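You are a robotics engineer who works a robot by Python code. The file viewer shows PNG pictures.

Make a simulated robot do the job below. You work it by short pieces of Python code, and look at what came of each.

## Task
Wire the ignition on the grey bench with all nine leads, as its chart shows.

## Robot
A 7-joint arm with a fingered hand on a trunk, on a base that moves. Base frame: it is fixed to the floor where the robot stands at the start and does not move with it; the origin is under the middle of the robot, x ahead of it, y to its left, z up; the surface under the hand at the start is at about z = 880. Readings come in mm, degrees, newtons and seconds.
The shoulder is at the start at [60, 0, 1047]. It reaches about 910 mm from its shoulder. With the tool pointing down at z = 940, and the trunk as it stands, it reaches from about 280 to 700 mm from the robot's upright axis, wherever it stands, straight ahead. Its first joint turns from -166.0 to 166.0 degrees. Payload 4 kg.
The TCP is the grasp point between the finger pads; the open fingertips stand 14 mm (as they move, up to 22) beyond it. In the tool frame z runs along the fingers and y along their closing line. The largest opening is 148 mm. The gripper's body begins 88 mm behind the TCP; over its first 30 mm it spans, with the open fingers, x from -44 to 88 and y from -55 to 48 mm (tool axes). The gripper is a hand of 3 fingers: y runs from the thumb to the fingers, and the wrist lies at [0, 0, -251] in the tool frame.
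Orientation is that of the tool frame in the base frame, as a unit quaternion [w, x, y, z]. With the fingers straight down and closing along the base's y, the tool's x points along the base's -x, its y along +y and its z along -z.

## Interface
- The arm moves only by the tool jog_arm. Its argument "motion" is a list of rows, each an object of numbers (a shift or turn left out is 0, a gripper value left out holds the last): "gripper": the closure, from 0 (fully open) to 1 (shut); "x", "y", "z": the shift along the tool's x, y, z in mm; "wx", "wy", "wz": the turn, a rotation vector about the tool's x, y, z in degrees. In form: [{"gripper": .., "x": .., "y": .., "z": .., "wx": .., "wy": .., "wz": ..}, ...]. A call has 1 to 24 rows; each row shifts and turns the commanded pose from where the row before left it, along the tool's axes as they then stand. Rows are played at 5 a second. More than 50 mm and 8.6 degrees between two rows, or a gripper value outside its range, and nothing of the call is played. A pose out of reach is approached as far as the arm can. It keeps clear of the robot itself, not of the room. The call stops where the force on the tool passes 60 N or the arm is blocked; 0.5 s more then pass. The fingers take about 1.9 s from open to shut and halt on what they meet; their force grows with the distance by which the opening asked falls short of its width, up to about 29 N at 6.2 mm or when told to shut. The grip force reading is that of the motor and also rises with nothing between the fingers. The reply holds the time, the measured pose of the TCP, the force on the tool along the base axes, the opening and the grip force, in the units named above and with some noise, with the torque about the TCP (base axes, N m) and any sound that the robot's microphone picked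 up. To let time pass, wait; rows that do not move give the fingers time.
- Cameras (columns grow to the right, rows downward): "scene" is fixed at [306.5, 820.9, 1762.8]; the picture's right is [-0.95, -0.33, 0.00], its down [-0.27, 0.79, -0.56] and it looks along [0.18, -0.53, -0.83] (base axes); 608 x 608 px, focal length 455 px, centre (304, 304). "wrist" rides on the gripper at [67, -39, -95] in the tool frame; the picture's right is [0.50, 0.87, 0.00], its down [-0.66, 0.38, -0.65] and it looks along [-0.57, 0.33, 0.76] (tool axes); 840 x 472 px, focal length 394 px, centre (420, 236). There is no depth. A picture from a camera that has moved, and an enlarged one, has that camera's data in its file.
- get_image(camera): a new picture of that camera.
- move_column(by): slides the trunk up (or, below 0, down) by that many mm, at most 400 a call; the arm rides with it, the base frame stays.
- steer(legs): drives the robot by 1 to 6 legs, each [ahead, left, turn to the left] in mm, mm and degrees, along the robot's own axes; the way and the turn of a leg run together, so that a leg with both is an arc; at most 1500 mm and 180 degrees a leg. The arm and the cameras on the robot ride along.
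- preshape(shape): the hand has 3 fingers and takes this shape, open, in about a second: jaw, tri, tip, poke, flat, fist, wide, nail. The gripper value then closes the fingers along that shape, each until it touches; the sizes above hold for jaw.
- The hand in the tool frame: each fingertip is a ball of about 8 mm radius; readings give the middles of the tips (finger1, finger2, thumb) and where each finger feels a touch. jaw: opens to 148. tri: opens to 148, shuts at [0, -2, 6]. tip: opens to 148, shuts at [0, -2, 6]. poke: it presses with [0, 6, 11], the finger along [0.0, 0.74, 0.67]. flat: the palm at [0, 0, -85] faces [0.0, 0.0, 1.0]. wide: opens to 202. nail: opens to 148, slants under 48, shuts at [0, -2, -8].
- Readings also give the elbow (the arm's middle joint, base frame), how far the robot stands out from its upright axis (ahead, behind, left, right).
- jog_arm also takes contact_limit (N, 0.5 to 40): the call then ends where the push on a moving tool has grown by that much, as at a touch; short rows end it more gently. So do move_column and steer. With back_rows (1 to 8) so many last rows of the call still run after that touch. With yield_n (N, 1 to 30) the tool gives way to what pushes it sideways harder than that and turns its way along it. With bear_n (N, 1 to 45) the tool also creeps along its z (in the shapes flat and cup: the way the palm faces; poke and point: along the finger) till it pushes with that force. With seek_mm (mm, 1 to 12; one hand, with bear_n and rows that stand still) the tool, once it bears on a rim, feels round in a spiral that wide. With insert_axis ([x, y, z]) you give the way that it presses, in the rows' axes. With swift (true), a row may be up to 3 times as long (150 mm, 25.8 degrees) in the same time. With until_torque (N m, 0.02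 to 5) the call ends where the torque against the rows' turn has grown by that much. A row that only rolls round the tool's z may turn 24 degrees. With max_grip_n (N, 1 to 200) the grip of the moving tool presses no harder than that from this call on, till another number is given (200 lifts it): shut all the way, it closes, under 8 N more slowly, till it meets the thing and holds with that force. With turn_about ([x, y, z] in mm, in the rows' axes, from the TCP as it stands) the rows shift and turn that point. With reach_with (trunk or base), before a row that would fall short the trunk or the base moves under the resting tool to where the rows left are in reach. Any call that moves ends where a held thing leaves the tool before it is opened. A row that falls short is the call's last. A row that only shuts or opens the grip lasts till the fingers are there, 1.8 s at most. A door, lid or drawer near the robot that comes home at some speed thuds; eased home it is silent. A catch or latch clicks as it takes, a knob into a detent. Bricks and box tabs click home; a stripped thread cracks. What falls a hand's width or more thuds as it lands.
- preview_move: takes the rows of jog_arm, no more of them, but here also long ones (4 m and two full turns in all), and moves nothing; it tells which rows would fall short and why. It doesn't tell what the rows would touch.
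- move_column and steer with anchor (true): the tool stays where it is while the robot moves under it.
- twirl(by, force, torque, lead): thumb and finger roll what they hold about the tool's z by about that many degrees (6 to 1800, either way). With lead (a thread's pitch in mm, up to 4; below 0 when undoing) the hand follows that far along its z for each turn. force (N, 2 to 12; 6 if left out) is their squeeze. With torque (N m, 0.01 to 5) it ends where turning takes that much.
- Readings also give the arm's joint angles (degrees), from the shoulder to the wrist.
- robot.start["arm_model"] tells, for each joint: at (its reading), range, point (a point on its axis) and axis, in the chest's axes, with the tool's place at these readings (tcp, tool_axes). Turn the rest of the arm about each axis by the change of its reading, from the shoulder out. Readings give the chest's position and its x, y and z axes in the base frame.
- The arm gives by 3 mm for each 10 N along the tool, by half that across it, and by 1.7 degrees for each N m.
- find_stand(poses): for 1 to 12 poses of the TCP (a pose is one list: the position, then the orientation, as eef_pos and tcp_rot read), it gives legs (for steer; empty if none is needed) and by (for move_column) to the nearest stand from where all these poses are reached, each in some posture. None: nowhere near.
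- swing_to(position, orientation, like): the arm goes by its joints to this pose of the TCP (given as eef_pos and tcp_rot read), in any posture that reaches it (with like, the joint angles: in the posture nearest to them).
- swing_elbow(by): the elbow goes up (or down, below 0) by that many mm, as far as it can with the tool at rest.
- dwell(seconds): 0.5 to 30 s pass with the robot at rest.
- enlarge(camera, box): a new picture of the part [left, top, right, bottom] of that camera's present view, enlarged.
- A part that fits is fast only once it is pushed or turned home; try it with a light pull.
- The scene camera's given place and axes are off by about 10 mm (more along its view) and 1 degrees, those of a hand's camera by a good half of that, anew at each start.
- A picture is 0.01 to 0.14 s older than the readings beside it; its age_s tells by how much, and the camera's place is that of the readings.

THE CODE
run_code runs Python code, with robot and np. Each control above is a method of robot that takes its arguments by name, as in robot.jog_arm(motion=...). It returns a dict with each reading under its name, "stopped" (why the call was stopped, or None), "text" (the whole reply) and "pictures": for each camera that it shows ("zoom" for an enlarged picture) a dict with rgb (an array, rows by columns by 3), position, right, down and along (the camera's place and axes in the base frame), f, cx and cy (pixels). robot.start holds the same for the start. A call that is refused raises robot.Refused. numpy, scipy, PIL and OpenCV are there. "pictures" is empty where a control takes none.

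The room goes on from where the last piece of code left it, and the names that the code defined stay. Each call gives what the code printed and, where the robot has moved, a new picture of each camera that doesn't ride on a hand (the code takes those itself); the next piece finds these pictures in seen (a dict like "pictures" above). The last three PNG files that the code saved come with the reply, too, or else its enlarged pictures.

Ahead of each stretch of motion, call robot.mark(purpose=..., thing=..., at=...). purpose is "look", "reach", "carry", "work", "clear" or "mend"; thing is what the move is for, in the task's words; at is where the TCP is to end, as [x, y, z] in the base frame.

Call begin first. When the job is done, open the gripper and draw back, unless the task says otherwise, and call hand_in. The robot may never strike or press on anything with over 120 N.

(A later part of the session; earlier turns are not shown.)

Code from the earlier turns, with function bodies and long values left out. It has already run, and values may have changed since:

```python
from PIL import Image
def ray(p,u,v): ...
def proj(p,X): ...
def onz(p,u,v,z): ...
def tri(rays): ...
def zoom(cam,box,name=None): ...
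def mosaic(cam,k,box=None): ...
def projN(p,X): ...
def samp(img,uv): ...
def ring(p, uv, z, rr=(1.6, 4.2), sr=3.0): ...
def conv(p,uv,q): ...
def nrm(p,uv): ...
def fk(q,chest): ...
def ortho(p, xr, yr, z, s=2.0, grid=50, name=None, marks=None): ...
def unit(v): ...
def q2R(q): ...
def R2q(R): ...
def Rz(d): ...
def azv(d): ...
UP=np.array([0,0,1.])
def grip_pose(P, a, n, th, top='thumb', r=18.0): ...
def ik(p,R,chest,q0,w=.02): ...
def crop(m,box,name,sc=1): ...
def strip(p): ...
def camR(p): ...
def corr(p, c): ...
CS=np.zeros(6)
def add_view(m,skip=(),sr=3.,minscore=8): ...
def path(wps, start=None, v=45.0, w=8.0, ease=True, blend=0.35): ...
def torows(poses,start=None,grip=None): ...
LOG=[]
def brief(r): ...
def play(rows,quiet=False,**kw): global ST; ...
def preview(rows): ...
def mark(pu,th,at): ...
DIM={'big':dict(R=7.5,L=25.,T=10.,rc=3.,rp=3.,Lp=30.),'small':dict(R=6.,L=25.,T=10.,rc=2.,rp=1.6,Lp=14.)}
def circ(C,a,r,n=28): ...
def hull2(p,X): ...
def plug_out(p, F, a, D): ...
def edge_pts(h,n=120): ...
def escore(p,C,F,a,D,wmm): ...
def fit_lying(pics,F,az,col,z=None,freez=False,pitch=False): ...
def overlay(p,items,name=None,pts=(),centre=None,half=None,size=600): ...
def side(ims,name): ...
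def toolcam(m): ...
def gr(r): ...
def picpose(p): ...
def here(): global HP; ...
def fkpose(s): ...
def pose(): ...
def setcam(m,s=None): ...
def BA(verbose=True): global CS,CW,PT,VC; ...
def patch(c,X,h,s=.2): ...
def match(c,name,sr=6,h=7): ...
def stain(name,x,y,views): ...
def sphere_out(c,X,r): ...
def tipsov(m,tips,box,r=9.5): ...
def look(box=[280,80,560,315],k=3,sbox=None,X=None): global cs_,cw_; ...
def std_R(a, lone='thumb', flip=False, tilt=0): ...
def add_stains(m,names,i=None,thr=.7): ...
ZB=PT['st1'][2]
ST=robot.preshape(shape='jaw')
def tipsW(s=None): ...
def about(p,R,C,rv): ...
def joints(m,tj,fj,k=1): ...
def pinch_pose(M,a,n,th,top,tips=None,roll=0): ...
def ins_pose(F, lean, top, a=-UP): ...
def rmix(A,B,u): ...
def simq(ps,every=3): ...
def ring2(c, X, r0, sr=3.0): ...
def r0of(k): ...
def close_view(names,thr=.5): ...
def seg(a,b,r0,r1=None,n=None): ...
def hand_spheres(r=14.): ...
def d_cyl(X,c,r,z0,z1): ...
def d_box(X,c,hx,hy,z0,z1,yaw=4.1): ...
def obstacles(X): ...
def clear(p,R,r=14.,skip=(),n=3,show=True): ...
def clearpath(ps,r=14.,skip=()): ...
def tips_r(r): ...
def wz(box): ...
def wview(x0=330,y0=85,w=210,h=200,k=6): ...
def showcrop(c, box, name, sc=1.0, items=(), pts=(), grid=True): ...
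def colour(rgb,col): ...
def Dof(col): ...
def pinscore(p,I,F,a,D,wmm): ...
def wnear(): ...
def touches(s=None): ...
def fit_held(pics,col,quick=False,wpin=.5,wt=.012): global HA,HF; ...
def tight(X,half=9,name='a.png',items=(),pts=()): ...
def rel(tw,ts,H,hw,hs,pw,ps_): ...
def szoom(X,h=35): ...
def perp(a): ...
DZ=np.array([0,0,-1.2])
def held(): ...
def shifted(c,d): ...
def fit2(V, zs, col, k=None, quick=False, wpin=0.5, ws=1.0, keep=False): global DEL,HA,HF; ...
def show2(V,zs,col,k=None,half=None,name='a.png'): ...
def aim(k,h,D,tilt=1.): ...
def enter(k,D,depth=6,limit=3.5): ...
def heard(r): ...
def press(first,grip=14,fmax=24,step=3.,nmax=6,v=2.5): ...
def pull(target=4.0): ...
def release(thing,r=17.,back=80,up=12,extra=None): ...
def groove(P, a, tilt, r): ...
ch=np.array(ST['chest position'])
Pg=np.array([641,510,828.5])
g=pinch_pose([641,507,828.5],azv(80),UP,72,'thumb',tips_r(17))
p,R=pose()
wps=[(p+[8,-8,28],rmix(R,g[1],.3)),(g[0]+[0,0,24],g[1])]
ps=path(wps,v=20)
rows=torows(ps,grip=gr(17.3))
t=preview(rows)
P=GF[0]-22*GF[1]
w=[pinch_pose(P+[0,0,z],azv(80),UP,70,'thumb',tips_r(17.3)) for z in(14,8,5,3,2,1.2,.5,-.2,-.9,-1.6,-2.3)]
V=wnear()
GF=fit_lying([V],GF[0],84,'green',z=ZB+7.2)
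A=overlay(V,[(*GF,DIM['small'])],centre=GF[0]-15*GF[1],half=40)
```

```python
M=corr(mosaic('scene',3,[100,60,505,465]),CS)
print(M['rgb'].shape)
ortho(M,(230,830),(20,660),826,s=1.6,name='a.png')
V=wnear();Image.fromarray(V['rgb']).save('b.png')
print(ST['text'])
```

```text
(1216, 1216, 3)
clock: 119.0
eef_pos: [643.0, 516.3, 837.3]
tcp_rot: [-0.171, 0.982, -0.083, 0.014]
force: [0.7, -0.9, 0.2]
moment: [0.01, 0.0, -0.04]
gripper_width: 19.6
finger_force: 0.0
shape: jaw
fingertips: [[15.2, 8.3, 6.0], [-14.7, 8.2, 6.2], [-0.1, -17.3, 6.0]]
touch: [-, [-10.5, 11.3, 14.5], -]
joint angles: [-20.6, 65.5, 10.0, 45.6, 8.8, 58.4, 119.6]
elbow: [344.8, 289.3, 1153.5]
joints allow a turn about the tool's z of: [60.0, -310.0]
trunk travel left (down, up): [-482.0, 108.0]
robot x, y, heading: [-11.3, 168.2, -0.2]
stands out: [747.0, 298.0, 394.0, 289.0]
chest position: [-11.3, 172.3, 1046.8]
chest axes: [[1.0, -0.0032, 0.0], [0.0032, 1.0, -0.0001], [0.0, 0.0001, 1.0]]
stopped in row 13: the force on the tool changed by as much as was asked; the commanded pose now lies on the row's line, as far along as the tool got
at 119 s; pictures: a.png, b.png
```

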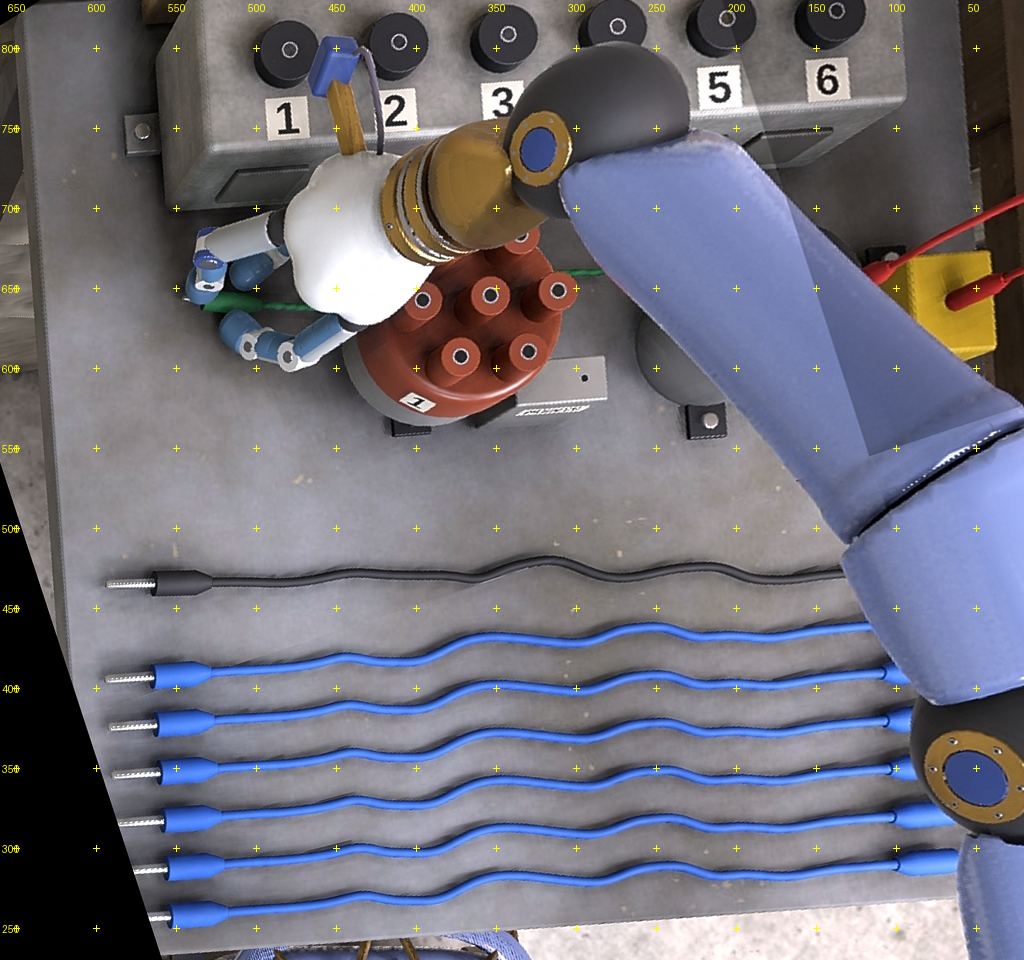

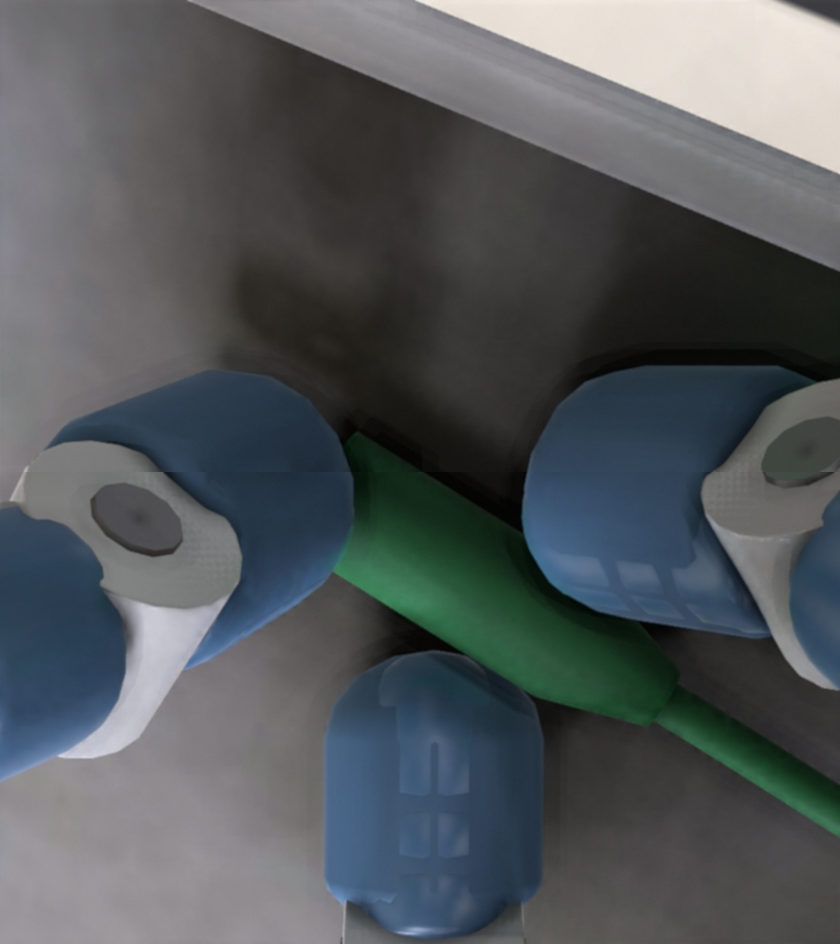

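```python
p,R=pose()
mark('reach','green lead',p)
r=play([dict(gripper=1.),dict(),dict()],max_grip_n=10)
print(r['fingertips'],touches(),r['finger_force'])
p,R=pose()
mark('carry','green lead',p+[6,0,24])
r=play(torows([(p+[.5,0,3],R),(p+[2,0,9],R),(p+[4,0,17],R),(p+[6,0,24],R)]))
print(r['fingertips'],touches(),r['finger_force'])
V=wnear();zs=szoom(pose()[0],30)
side([Image.fromarray(V['rgb']).resize((540,607)),Image.fromarray(zs['rgb'])],'a.png')
```

```text
t 120.0 pos [642.9, 516.6, 837.8] q [-0.171, 0.982, -0.083, 0.014] F [-0.3, 0.4, 2.3] M [-0.01, -0.01, -0.01] w 12.2 gf 5.0 stop None
  tips [[9.9, 5.1, 3.9], [-9.9, 5.5, 6.0], [0.0, -11.0, 3.6]] J [-20.6, 65.4, 10.0, 45.7, 8.8, 58.4, 119.6]
  > mean force: [-0.23, 0.16, 1.54]
  > touch: [[5.1, 6.0, 7.4], [-5.3, 6.3, 8.4], [-0.6, -10.5, 12.1]]
  > joints allow a turn about the tool's z of: [60.0, -310.0]
[[9.9, 5.1, 3.9], [-9.9, 5.5, 6.0], [0.0, -11.0, 3.6]] [array([5.1, 6. , 7.4]), array([-5.3,  6.3,  8.4]), array([ -0.6, -10.5,  12.1])] 5.0
t 121.3 pos [647.5, 516.0, 862.6] q [-0.171, 0.982, -0.084, 0.014] F [-0.7, -0.8, 0.2] M [0.01, 0.02, -0.01] w 11.2 gf 6.9 stop None
  tips [[9.5, 4.3, 4.0], [-9.5, 4.3, 4.8], [0.0, -11.0, 3.6]] J [-20.8, 65.2, 9.6, 41.9, 8.8, 62.4, 120.4]
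  > touch: [[4.8, 6.5, 12.0], [-4.4, 7.2, 11.8], [1.2, -10.3, 12.6]]
  > joints allow a turn about the tool's z of: [60.0, -310.0]
[[9.5, 4.3, 4.0], [-9.5, 4.3, 4.8], [0.0, -11.0, 3.6]] [array([ 4.8,  6.5, 12. ]), array([-4.4,  7.2, 11.8]), array([  1.2, -10.3,  12.6])] 6.9
at 121 s; pictures: scene, a.png
```

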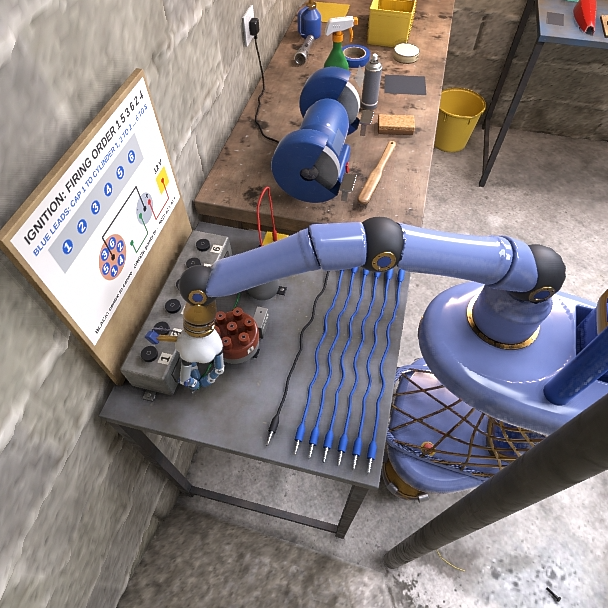

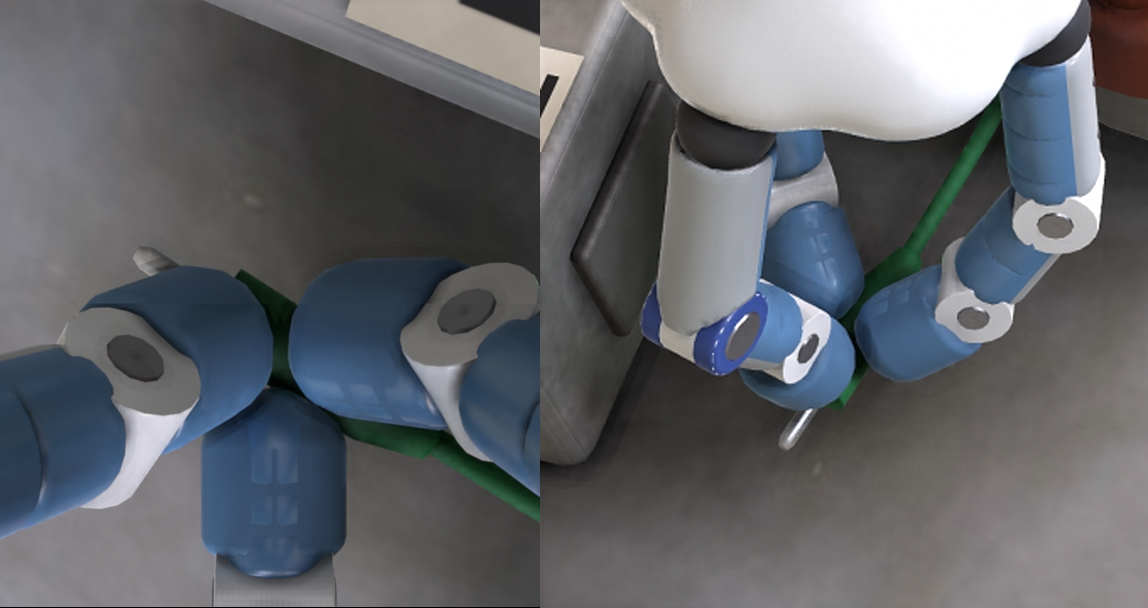

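```python
ch=np.array(ST['chest position']);q0=np.array(ST['joint angles'])
print(fit_lying([V,zs],np.array([648,533]),85,'green',z=848,freez=True,pitch=True))
for y in(575,590):
  for x in(600,615,630):
    row=[]
    for az in(75,85,95,105):
        for e in(45,50):
            p,R=pinch_pose([x,y,829],azv(az),UP,e,'thumb',tips_r(15.8))
            row.append(int(round(clear(p,R,15.8,show=False))))
    q,er=ik(p,R,ch,q0)
    print(x,y,row,q.round(),round(er,1))
M=corr(mosaic('scene',4,[90,290,394,442]),CS)
ortho(M,(480,760),(440,680),ZB,s=3,name='a.png');
```

```text
green face [649.1 528.1 847.4] az 82.9 pitch 6.6 score 0.19
(array([649.1, 528.1, 847.4]), array([0.1, 1. , 0.1]))
600 575 [10, 19, -2, 11, -4, 9, 2, 14] [-14.  73.  26.  42.  16.  63.  89.] 0.0
615 575 [2, 13, -4, 9, -1, 11, 10, 18] [-16.  78.  24.  30.  17.  70.  90.] 0.0
630 575 [-2, 11, -2, 11, 7, 14, 7, 8] [-20.  86.  21.  13.  19.  78.  92.] 5.0
600 590 [19, 30, 9, 22, 6, 20, 13, 25] [-16.  75.  26.  37.  17.  65.  91.] 0.0
615 590 [12, 25, 6, 20, 9, 23, 19, 23] [-20.  82.  23.  21.  18.  73.  92.] 0.0
630 590 [9, 22, 8, 20, 13, 13, 8, 8] [-21.  86.  21.  13.  20.  77.  93.] 9.4
at 121 s; pictures: a.png
```

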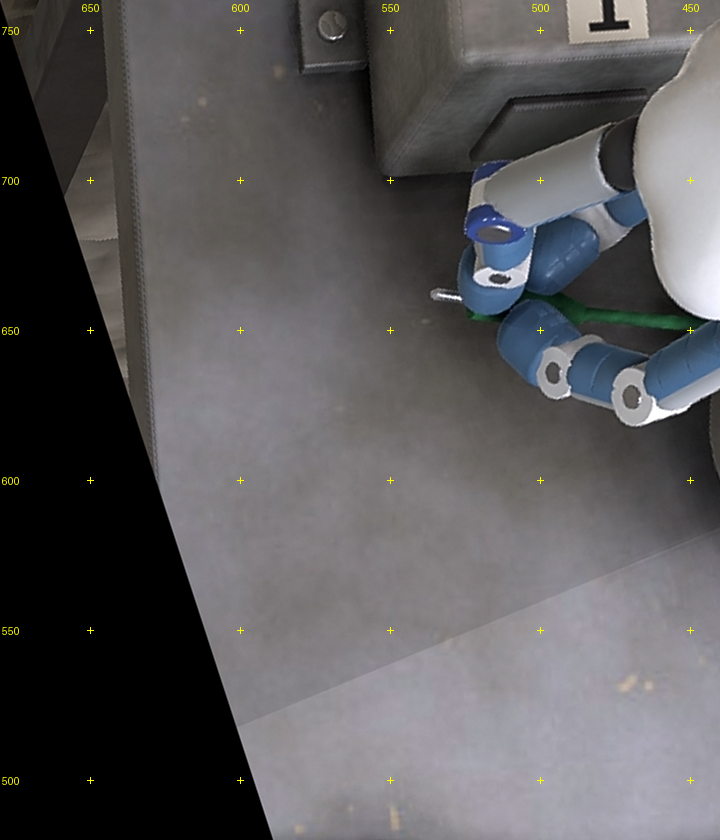

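```python
p,R=pose();Mt=np.array([0,4.5,12.]);M0=p+R@Mt;print(M0)
R1=Rz(12)@R
wps=[(np.array([630,556,M0[2]-8])-(Rz(6)@R)@Mt,Rz(6)@R),(np.array([606,591,M0[2]-21.5])-R1@Mt,R1)]
ps=path(wps,v=14,w=4);clearpath(ps,12.)
mark('carry','green lead',ps[-1][0])
r=play(torows(ps));print(r['fingertips'],touches())
V=wnear();zs=szoom(pose()[0],30)
side([Image.fromarray(V['rgb']).resize((540,607)),Image.fromarray(zs['rgb'])],'a.png')
```

```text
[647.9 516.3 848.8]
clearance [13, 17, 20, 24, 29, 34, 38, 40]
[(13.4, 'block', 'f1-mid'), (18.4, 'tcap5', 'f2-palm'), (19.0, 'cap', 'f2-prox')]
t 122.7 pos [627.7, 557.7, 853.7] q [-0.172, 0.985, -0.027, 0.003] F [0.8, 0.6, -0.5] M [-0.03, 0.03, 0.0] w 10.9 gf 9.6 stop stopped in row 6: the held thing left the tool; the commanded pose is now the measured one
  tips [[10.6, 3.0, 3.7], [-9.0, 3.2, 4.9], [-0.5, -8.4, 3.2]] J [-24.7, 69.0, 10.4, 35.6, 8.1, 65.8, 117.9]
  > touch: [[6.0, 4.5, 12.2], [-4.9, 4.6, 11.3], [0.4, -6.1, 8.5]]
  > joints allow a turn about the tool's z of: [60.0, -300.0]
  > stopped in row 6: the held thing left the tool; the commanded pose is now the measured one
[[10.6, 3.0, 3.7], [-9.0, 3.2, 4.9], [-0.5, -8.4, 3.2]] [array([ 6. ,  4.5, 12.2]), array([-4.9,  4.6, 11.3]), array([ 0.4, -6.1,  8.5])]
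at 124 s; pictures: scene, a.png
```

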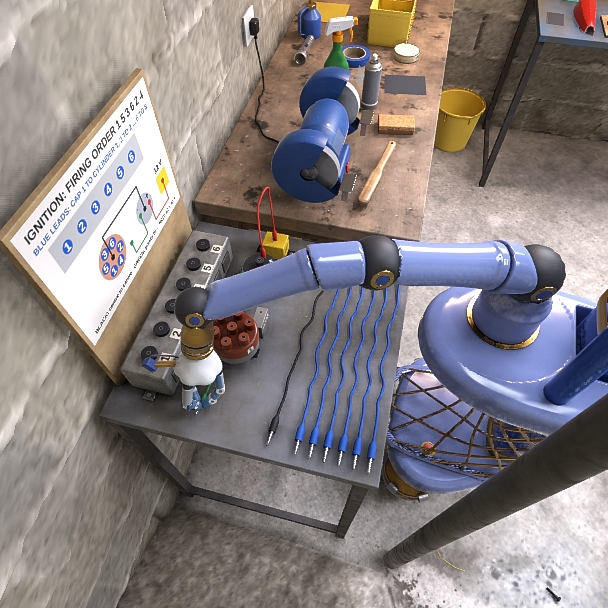

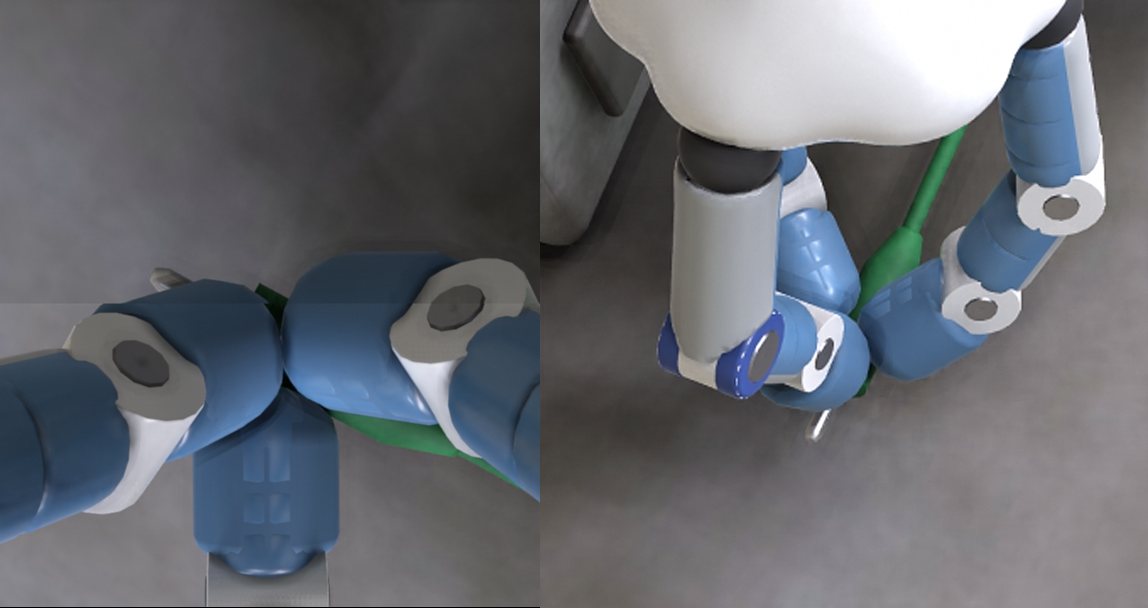

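```python
pt=[]
F,a=fit_lying([V,zs],np.array([627,570]),90,'green',z=838,freez=True,pitch=True)
s=540/840
X,e=tri([ray(V,156/s,274/s),ray(zs,812-540,436)]);print('pin tip',X,e)
X2,e=tri([ray(V,470/s,466/s),ray(zs,912-540,230)]);print('taper end',X2,e)
print(tipsW())
side([overlay(V,[(F,a,DIM['small'])],centre=F-a*10,half=35),overlay(zs,[(F,a,DIM['small'])],centre=F-a*10,half=35)],'a.png')
```

```text
green face [627.  568.9 839.2] az 92.4 pitch 7.5 score 0.23
pin tip [626.8 582.8 841. ] [0.5392032837578058, 0.5392032837579466]
taper end [627.3 532.4 837.8] [1.253247376103116, 1.2532473761031238]
[[638.4 556.1 849.7]
 [618.8 557.4 848.6]
 [627.9 567.3 854.1]]
at 124 s; pictures: a.png
```

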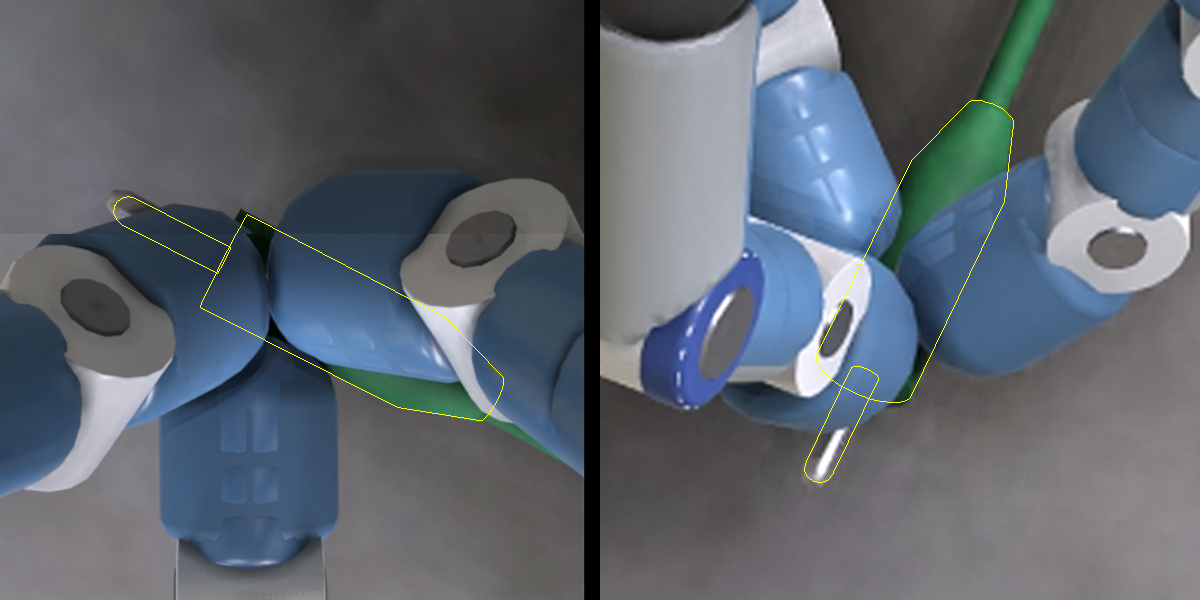

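```python
p,R=pose();Mt=R.T@(np.array([627,556,838.7])-p)
R1=Rz(5)@R
wps=[(np.array([622,568,830])-R@Mt,R),(np.array([607,594,827])-R1@Mt,R1)]
ps=path(wps,v=10,w=3);clearpath(ps,12.)
mark('carry','green lead',ps[-1][0])
r=play(torows(ps));print(r['fingertips'],touches())
V=wnear();zs=szoom(pose()[0],30)
F,a=fit_lying([V,zs],np.array([606,607]),96,'green',z=827,freez=True,pitch=True)
side([overlay(V,[(F,a,DIM['small'])],centre=F-a*10,half=35),overlay(zs,[(F,a,DIM['small'])],centre=F-a*10,half=35)],'a.png')
```

```text
clearance [25, 27, 30, 32, 35, 38, 39]
[(24.8, 'block', 'f1-mid'), (46.9, 'tcap5', 'f2-palm'), (49.7, 'cap', 'f2-palm')]
t 126.1 pos [606.9, 595.8, 842.2] q [-0.17, 0.985, 0.015, -0.004] F [0.1, -0.1, -0.6] M [0.01, -0.01, 0.0] w 10.8 gf 4.8 stop None
  tips [[10.4, 3.7, 3.9], [-8.4, 3.3, 3.5], [-0.6, -8.2, 3.8]] J [-28.8, 73.2, 10.6, 29.0, 7.4, 68.8, 117.0]
  > touch: [[6.7, 7.3, 12.9], [-5.1, 5.4, 12.8], -]
  > joints allow a turn about the tool's z of: [60.0, -300.0]
[[10.4, 3.7, 3.9], [-8.4, 3.3, 3.5], [-0.6, -8.2, 3.8]] [array([ 6.7,  7.3, 12.9]), array([-5.1,  5.4, 12.8]), None]
green face [606.  606.4 829.5] az 95.2 pitch 7.1 score 0.19
at 126 s; pictures: scene, a.png
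```

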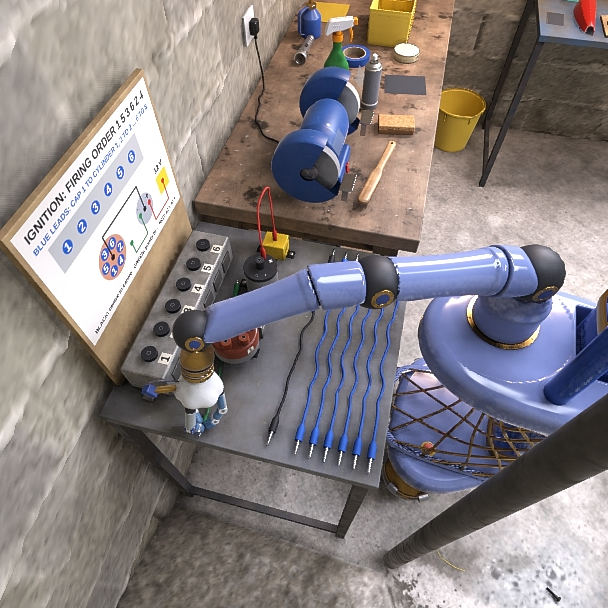

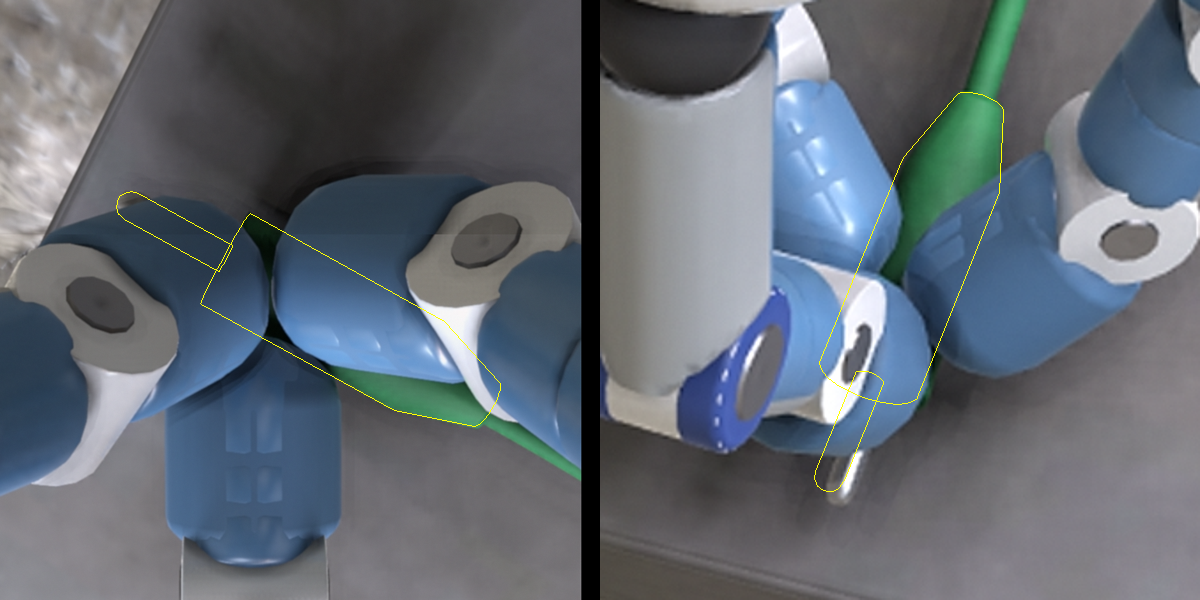

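```python
GF=np.array([605.5,606.4,826.5]);Ga=azv(95.5)
p,R=pose()
M=GF-Ga*20;M[2]=842
g=pinch_pose(M,Ga,UP,46,'thumb',tips_r(15.8))
ps=[(p+[0,0,.5],R),(p+[0,0,2],R)]+path([g],start=(p+[0,0,2],R),v=8,w=6);clearpath(ps,15.8)
mark('reach','green lead',g[0])
r=play(torows(ps,grip=gr(15.8)));print(r['fingertips'],touches())
V=wnear();zs=szoom(GF,30)
F,a=fit_lying([V,zs],GF,95.5,'green',z=826.5,freez=True)
side([overlay(V,[(F,a,DIM['small'])],centre=F-a*10,half=35),overlay(zs,[(F,a,DIM['small'])],centre=F-a*10,half=35)],'a.png')
print(fit_lying([V],F,95.5,'green',z=826.5))
```

```text
clearance [40, 40, 39, 38, 37, 30, 21, 17]
[(16.6, 'tcap5', 'flange'), (24.8, 'cap', 'palm'), (31.2, 'tcap3', 'flange')]
t 128.3 pos [608.6, 588.9, 850.7] q [-0.377, 0.925, 0.046, -0.017] F [-0.3, -0.3, 0.5] M [-0.01, 0.0, -0.02] w 15.0 gf 0.1 stop None
  tips [[14.2, 7.9, 6.7], [-14.6, 6.8, 5.5], [-0.1, -15.6, 5.6]] J [-11.3, 68.9, 28.2, 51.8, 21.4, 51.8, 91.8]
  > joints allow a turn about the tool's z of: [90.0, -290.0]
[[14.2, 7.9, 6.7], [-14.6, 6.8, 5.5], [-0.1, -15.6, 5.6]] [None, None, None]
green face [605.3 607.3 824.9] az 95.8 pitch 0.0 score 0.42
green face [606.3 606.9 826.5] az 95.9 pitch 0.0 score 0.57
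(array([606.3, 606.9, 826.5]), array([-0.1,  1. ,  0. ]))
at 128 s; pictures: scene, a.png
```

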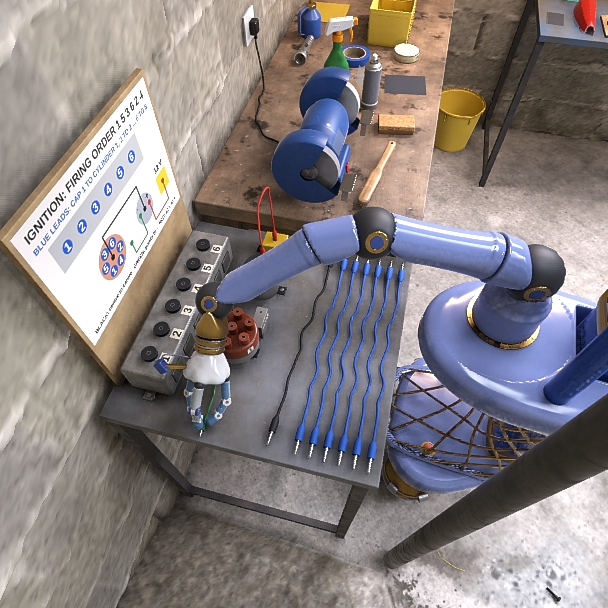

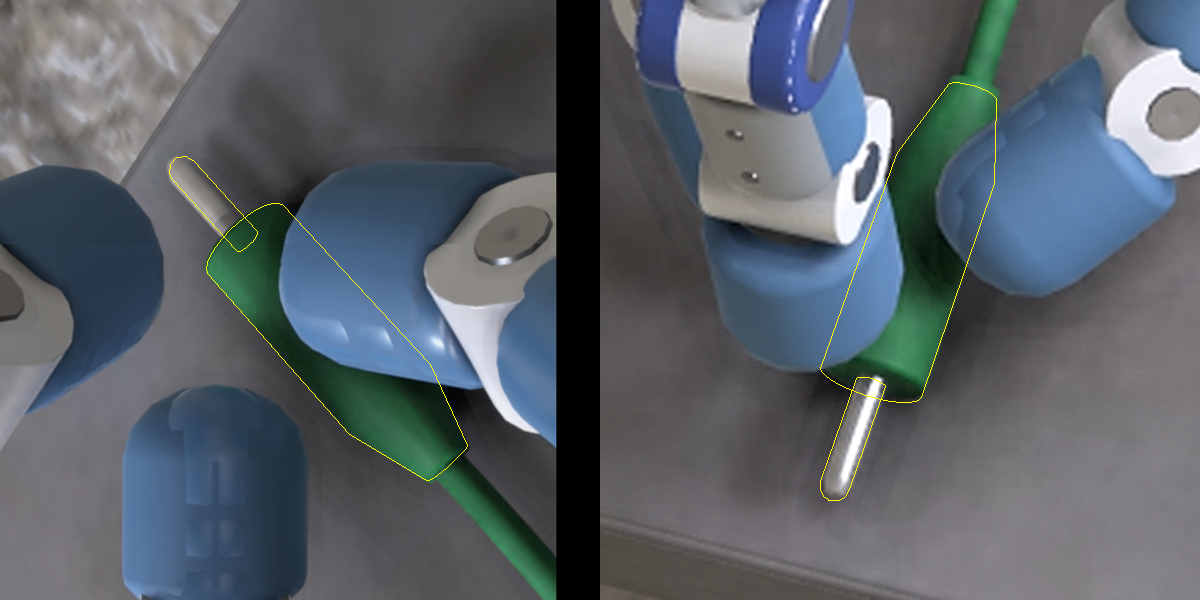

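```python
def land(F,a,back,e,thing,z0=832.,z1=825.5,lim=3.,roll=0):
    M=np.array(F,float)-a*back;M[2]=z0
    g=pinch_pose(M,a,UP,e,'thumb',roll=roll);p,R=pose()
    up=g[0]+[0,0,max(min(p[2]-g[0][2]-3,8),0)]
    ps=path([(up,g[1]),g] if np.linalg.norm((p-g[0])[:2])>1.5 else [g],v=4.5,w=3,ease=False)+[(g[0]-[0,0,z],g[1]) for z in np.arange(.7,z0-z1,.7)]
    mark('reach',thing,g[0]-[0,0,3]);r=play(torows(ps),quiet=True,contact_limit=lim)
    T=tipsW();print('landed',r['stopped'],'tips',T.round(1).tolist(),'F',r['force'],'touch',[None if t is None else t.tolist() for t in touches()]);return r
def shut(n=10):
    r=play([dict(gripper=1.),dict(),dict()],quiet=True,max_grip_n=n)
    print('shut',r['fingertips'],[None if t is None else t.tolist() for t in touches()],'gf',r['finger_force'],'F',r['force'],r['stopped'] or '');return r
GF=np.array([605.9,607.,826.]);Ga=azv(95.8)
land(GF,Ga,20,46,'green lead');
```

```text
landed stopped in row 12: the force on the tool changed by as much as was asked; the commanded pose now lies on the row's line, as far along as the tool got tips [[619.8, 587.1, 829.6], [593.8, 584.9, 829.7], [605.8, 601.7, 845.4]] F [-0.6, 0.8, 3.6] touch [[10.6, 10.0, 15.1], [-10.1, 9.9, 16.0], None]
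at 131 s; pictures: scene
```

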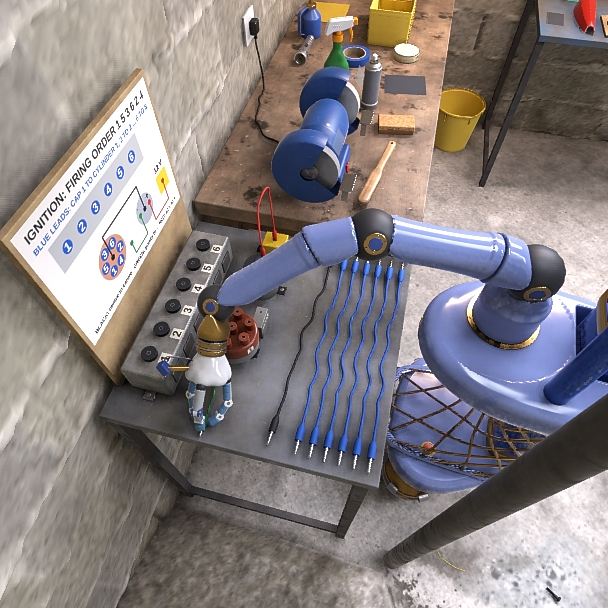

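```python
shut(10)
p,R=pose();HF=R.T@(GF+[0,0,1]-p);HA=R.T@Ga
mark('carry','green lead',p+[4,-6,24])
r=play(torows([(p+[0,0,3],R),(p+[1,-1,9],R),(p+[2,-3,17],R),(p+[4,-6,24],R)]))
V=wnear();zs=szoom(held()[0],25);DEL=DZ.copy();fit2(V,zs,'green');show2(V,zs,'green')
```

```text
shut [[10.3, 3.4, 5.0], [-9.7, 3.5, 5.3], [0.0, -4.1, 3.5]] [[5.1, 3.1, 7.4], None, None] gf 10.2 F [0.8, 0.0, 1.8] 
t 134.4 pos [610.5, 582.2, 855.6] q [-0.373, 0.927, 0.046, -0.017] F [-0.4, 0.3, -0.2] M [0.02, 0.01, 0.01] w 3.7 gf 9.8 stop stopped in row 4: the held thing left the tool; the commanded pose is now the measured one
  tips [[8.1, 3.0, 4.7], [-8.7, 2.5, 5.2], [0.0, -4.1, 3.5]] J [-10.9, 68.0, 27.7, 52.1, 21.5, 52.6, 91.8]
  > touch: [-, [-4.6, 2.3, 8.7], -]
  > joints allow a turn about the tool's z of: [90.0, -290.0]
  > stopped in row 4: the held thing left the tool; the commanded pose is now the measured one
fit: change [0.2, 4.3, 1.5, -0.9, -9.6, 0.2] scores [0.47999998927116394, 0.550000011920929] [2.0, 1.99, 2.0, 1.98, 1.99] theta 55.7 grip 20.4 off [0.6, 7.0, 7.3] DEL [-0.1  0.  -1.3] | tip [606.6 617.5 845.6] tilt [-6.6, 56.1]
at 134 s; pictures: scene, a.png
```

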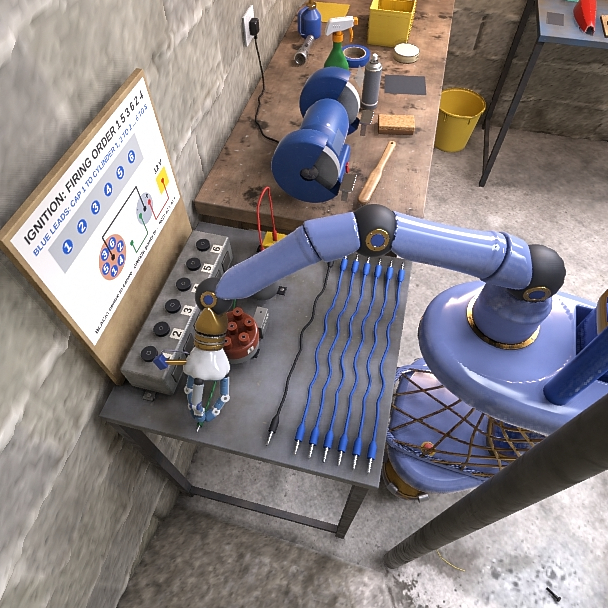

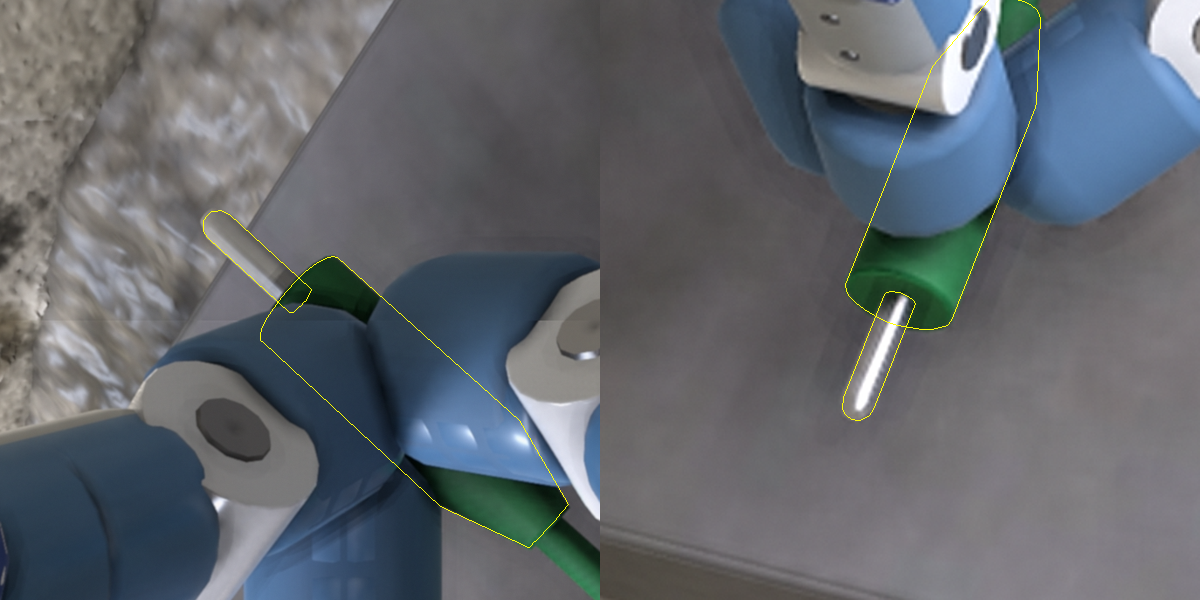

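```python
def tt(s):
    try: return [None if t is None else t.tolist() for t in touches(s)]
    except Exception as e: return None
for i,s in enumerate(LOG):
    if s.get('shape')!='jaw' or s['clock']<45: continue
    try:
        p,R=fkpose(s);T=tipsW(s)
    except Exception as e: continue
    if T[:,2].min()<860 or (s['finger_force']>3 and s['clock']<112):
        print(i,s['clock'],'e',round(np.degrees(np.arcsin(-R[2,2]))),'Tz',T[:,2].round(1).tolist(),s['fingertips'],tt(s),'gf',s['finger_force'],'Fz',s['force'][2],(s['stopped'] or '')[:40])
```

```text
18 48.8 e 52 Tz [919.6, 924.0, 921.2] [[3.0, 1.5, 3.0], [-9.9, 7.1, 5.4], [0.5, -11.3, 6.2]] [None, [-8.1, 2.9, 6.0], [-2.5, -6.1, 6.9]] gf 3.8 Fz -0.3 
19 51.9 e 50 Tz [1096.7, 1093.8, 1103.1] [[2.7, 1.3, 3.8], [-9.9, 7.1, 5.4], [0.5, -11.3, 6.2]] [None, [-6.6, 1.8, 6.6], [-2.4, -5.9, 6.3]] gf 4.1 Fz -0.1 
20 53.0 e 49 Tz [1100.9, 1102.6, 1108.9] [[4.4, 3.8, 6.7], [-8.5, 3.5, 7.6], [0.2, -8.0, 6.9]] [None, None, None] gf 4.7 Fz 0.4 stopped in row 3: the held thing left th
21 55.6 e 42 Tz [850.0, 849.7, 872.1] [[16.5, 9.9, 6.1], [-17.3, 10.3, 6.3], [-0.1, -19.2, 5.2]] [None, None, None] gf 0.2 Fz 0.4 
22 57.9 e 42 Tz [829.6, 829.8, 851.9] [[16.5, 9.9, 6.1], [-15.8, 9.1, 6.7], [-0.1, -19.2, 5.2]] [None, [-10.0, 12.1, 5.9], None] gf 0.0 Fz 1.4 
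23 60.6 e 45 Tz [829.5, 828.5, 845.1] [[13.4, 6.2, 6.2], [-13.1, 8.2, 5.5], [0.2, -15.6, 6.0]] [[8.8, 10.0, 14.1], [-21.1, 16.1, 3.2], None] gf 0.1 Fz 2.4 stopped in row 11: the force on the tool
24 62.2 e 45 Tz [831.2, 831.1, 838.7] [[9.4, 3.0, 6.0], [-10.5, 4.4, 4.6], [0.1, -4.3, 2.7]] [[5.9, 5.1, 6.7], [-5.4, 4.7, 6.1], [-1.6, -0.2, 6.3]] gf 10.3 Fz 0.4 
25 63.5 e 45 Tz [850.8, 850.7, 857.2] [[9.4, 3.0, 6.0], [-10.5, 4.4, 4.6], [0.0, -3.7, 3.5]] [[3.2, 5.7, 7.3], [-5.1, 5.1, 6.0], [-2.0, 0.1, 6.1]] gf 10.2 Fz 0.2 
26 67.8 e 45 Tz [915.5, 918.7, 914.0] [[9.3, 2.3, 5.0], [-9.5, 4.3, 5.4], [-0.4, -3.3, 3.0]] [[4.7, 5.5, 8.2], [-4.4, 5.7, 6.6], [0.3, 0.8, 6.7]] gf 10.1 Fz 0.0 
27 69.1 e 44 Tz [905.4, 906.6, 902.8] [[9.3, 2.3, 5.0], [-9.5, 4.3, 5.4], [-0.4, -3.3, 3.0]] [[5.8, 4.8, 7.8], [-4.0, 6.5, 8.3], [0.5, 1.2, 6.7]] gf 9.9 Fz -0.3 
28 70.5 e 44 Tz [903.1, 903.1, 899.3] [[9.3, 4.1, 5.2], [-9.5, 4.3, 5.4], [-0.4, -3.3, 3.0]] [[4.4, 5.1, 7.8], [-5.3, 5.6, 8.0], [-0.1, 1.8, 7.0]] gf 9.8 Fz 0.9 stopped in row 5: the force on the tool 
29 72.9 e 44 Tz [896.8, 896.5, 892.3] [[9.1, 3.1, 4.5], [-10.6, 3.2, 5.1], [-1.1, -4.3, 3.4]] [[3.7, 5.2, 8.1], [-5.0, 6.8, 8.2], [-0.4, -0.7, 7.5]] gf 9.8 Fz -2.4 stopped in row 10: the force on the tool
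30 74.9 e 44 Tz [890.6, 890.2, 888.2] [[9.4, 4.9, 5.3], [-8.6, 4.5, 5.6], [-0.5, -1.9, 1.7]] [[4.4, 7.3, 9.1], [-5.1, 7.0, 8.3], [0.4, 2.7, 5.1]] gf 9.6 Fz 7.1 
31 76.4 e 43 Tz [884.1, 885.0, 884.1] [[9.4, 4.9, 5.3], [-10.2, 6.0, 5.3], [-0.3, 0.4, 0.6]] [[5.1, 8.6, 10.7], [-4.8, 7.9, 9.3], None] gf 10.0 Fz 13.5 
32 77.9 e 44 Tz [887.6, 887.2, 885.3] [[10.2, 1.8, 4.0], [-10.0, 2.0, 4.9], [0.2, -2.7, 2.8]] [[6.1, 3.9, 10.5], [-5.1, 4.6, 10.4], [-1.5, 0.4, 4.7]] gf 10.2 Fz -7.4 
34 83.3 e 45 Tz [847.4, 845.9, 871.4] [[21.2, 12.2, 4.1], [-21.0, 11.8, 6.6], [0.4, -24.1, 6.4]] [None, None, None] gf 0.0 Fz 0.0 
35 87.0 e 47 Tz [828.5, 832.0, 845.9] [[13.3, 7.2, 5.4], [-14.8, 8.0, 6.4], [0.3, -16.0, 5.7]] [[15.6, 12.3, 10.3], None, None] gf 0.1 Fz 1.9 stopped in row 15: the force on the tool
36 88.4 e 47 Tz [830.3, 830.8, 837.8] [[14.4, 4.7, 5.7], [-7.7, 5.1, 9.8], [0.2, -4.5, 7.1]] [[9.3, 6.5, 9.0], None, None] gf 5.2 Fz 4.4 
37 89.9 e 47 Tz [855.4, 855.6, 862.8] [[11.9, 5.0, 5.6], [-7.7, 5.1, 9.8], [-0.2, -3.3, 5.9]] [[8.5, 6.0, 10.5], None, None] gf 7.2 Fz -0.6 
38 93.1 e 43 Tz [948.9, 949.7, 944.7] [[12.1, 4.5, 5.7], [-7.2, 5.1, 8.7], [-0.2, -3.3, 5.9]] [[8.3, 5.4, 11.1], None, None] gf 6.7 Fz -1.1 
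39 94.3 e 41 Tz [941.1, 939.6, 935.1] [[12.1, 4.5, 5.7], [-7.2, 5.1, 8.7], [-0.2, -3.3, 5.9]] [[8.5, 5.9, 11.0], None, None] gf 6.9 Fz 0.2 
40 95.8 e 41 Tz [933.9, 932.8, 928.5] [[12.1, 4.5, 5.7], [-7.0, 6.0, 9.2], [0.0, -2.3, 6.1]] [[8.6, 5.9, 11.6], None, None] gf 6.8 Fz 1.0 
41 97.5 e 41 Tz [922.9, 923.0, 919.5] [[10.8, 5.5, 6.3], [-5.7, 7.8, 8.9], [-0.6, -0.4, 4.7]] [[7.6, 7.7, 13.6], None, None] gf 13.8 Fz 9.6 
42 98.7 e 41 Tz [922.9, 922.8, 922.0] [[11.6, 1.8, 5.7], [-6.6, 4.6, 9.0], [-0.6, -0.8, 4.1]] [[8.3, 4.9, 14.3], None, None] gf 14.0 Fz -4.5 
44 103.6 e 71 Tz [854.1, 853.9, 848.8] [[10.2, 5.6, 6.5], [-10.1, 4.6, 6.3], [-0.8, -11.9, 6.1]] [None, None, None] gf 0.1 Fz -0.3 
45 106.1 e 71 Tz [838.4, 838.6, 833.4] [[10.2, 5.6, 6.5], [-10.1, 5.7, 6.2], [-0.7, -10.8, 6.1]] [None, None, [-0.3, -8.5, 12.2]] gf 0.1 Fz 2.6 stopped in row 10: the force on the tool
46 108.1 e 71 Tz [837.7, 837.2, 831.8] [[10.4, 4.7, 5.6], [-10.3, 6.3, 6.6], [0.3, -12.0, 6.0]] [[10.1, 0.5, 14.0], [-12.3, 0.9, 13.7], [-1.1, -5.6, 10.0]] gf 0.1 Fz 3.0 
47 113.1 e 71 Tz [836.3, 835.8, 830.7] [[9.9, 5.6, 5.9], [-10.3, 6.3, 6.6], [0.2, -11.3, 6.1]] [None, None, None] gf 0.1 Fz 0.0 
48 115.8 e 72 Tz [853.5, 853.2, 861.6] [[15.3, 8.9, 6.0], [-15.1, 8.6, 6.2], [-0.1, -17.3, 6.0]] [None, None, None] gf 0.1 Fz -0.4 
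49 119.0 e 70 Tz [830.1, 830.0, 838.8] [[15.2, 8.3, 6.0], [-14.7, 8.2, 6.2], [-0.1, -17.3, 6.0]] [None, [-10.5, 11.3, 14.5], None] gf 0.0 Fz 0.2 stopped in row 13: the force on the tool
50 120.0 e 70 Tz [833.7, 831.6, 839.5] [[9.9, 5.1, 3.9], [-9.9, 5.5, 6.0], [0.0, -11.0, 3.6]] [[5.1, 6.0, 7.4], [-5.3, 6.3, 8.4], [-0.6, -10.5, 12.1]] gf 5.0 Fz 2.3 
51 121.3 e 70 Tz [856.3, 855.6, 861.9] [[9.5, 4.3, 4.0], [-9.5, 4.3, 4.8], [0.0, -11.0, 3.6]] [[4.8, 6.5, 12.0], [-4.4, 7.2, 11.8], [1.2, -10.3, 12.6]] gf 6.9 Fz 0.2 
52 122.7 e 70 Tz [849.7, 848.6, 854.1] [[10.6, 3.0, 3.7], [-9.0, 3.2, 4.9], [-0.5, -8.4, 3.2]] [[6.0, 4.5, 12.2], [-4.9, 4.6, 11.3], [0.4, -6.1, 8.5]] gf 9.6 Fz -0.5 stopped in row 6: the held thing left th
53 126.1 e 71 Tz [837.8, 838.4, 841.9] [[10.4, 3.7, 3.9], [-8.4, 3.3, 3.5], [-0.6, -8.2, 3.8]] [[6.7, 7.3, 12.9], [-5.1, 5.4, 12.8], None] gf 4.8 Fz -0.6 
54 128.3 e 46 Tz [840.4, 842.0, 857.7] [[14.2, 7.9, 6.7], [-14.6, 6.8, 5.5], [-0.1, -15.6, 5.6]] [None, None, None] gf 0.1 Fz 0.5 
55 131.2 e 46 Tz [829.6, 829.7, 845.4] [[12.4, 6.8, 5.9], [-13.7, 6.4, 6.0], [-0.1, -15.6, 5.6]] [[10.6, 10.0, 15.1], [-10.1, 9.9, 16.0], None] gf 0.0 Fz 3.6 stopped in row 12: the force on the tool
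56 133.1 e 46 Tz [832.4, 832.0, 838.6] [[10.3, 3.4, 5.0], [-9.7, 3.5, 5.3], [0.0, -4.1, 3.5]] [[5.1, 3.1, 7.4], None, None] gf 10.2 Fz 1.8 
57 134.4 e 46 Tz [851.3, 851.3, 857.1] [[8.1, 3.0, 4.7], [-8.7, 2.5, 5.2], [0.0, -4.1, 3.5]] [None, [-4.6, 2.3, 8.7], None] gf 9.8 Fz -0.2 stopped in row 4: the held thing left th
at 134 s; pictures: none, as the robot has not moved
```

```python
p,R=pose()
mark('mend','green lead',p+[0,3,-14])
ps=[(p+[0,1,-4],R),(p+[0,2,-9],R),(p+[0,3,-12.5],R),(p+[0,3,-13.5],R)]
rows=torows(ps)+[dict(gripper=gr(16.3))]
r=play(rows)
V=wnear();zs=szoom(GF,30)
F,a=fit_lying([V,zs],np.array([607,605]),95.5,'green',z=826.,freez=True)
side([overlay(V,[(F,a,DIM['small'])],centre=F-a*10,half=35),overlay(zs,[(F,a,DIM['small'])],centre=F-a*10,half=35)],'a.png')
print(fit_lying([V],F,95.5,'green',z=826.5));print(tipsW())
```

```text
t 136.0 pos [610.8, 584.7, 842.0] q [-0.373, 0.927, 0.046, -0.017] F [-0.3, 0.5, 0.4] M [0.0, -0.03, 0.02] w 16.5 gf 0.0 stop None
  tips [[13.2, 7.8, 6.3], [-13.7, 7.9, 5.4], [0.1, -16.2, 6.1]] J [-11.4, 69.7, 27.6, 51.3, 21.5, 51.9, 91.2]
  > joints allow a turn about the tool's z of: [90.0, -290.0]
green face [608.4 607.2 825.5] az 94.9 pitch 0.0 score 0.46
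green face [609.1 606.9 826.5] az 95.0 pitch 0.0 score 0.58
(array([609.1, 606.9, 826.5]), array([-0.1,  1. ,  0. ]))
[[623.2 585.7 832.1]
 [596.5 582.4 832.7]
 [608.5 601.5 848.9]]
at 136 s; pictures: scene, a.png
```

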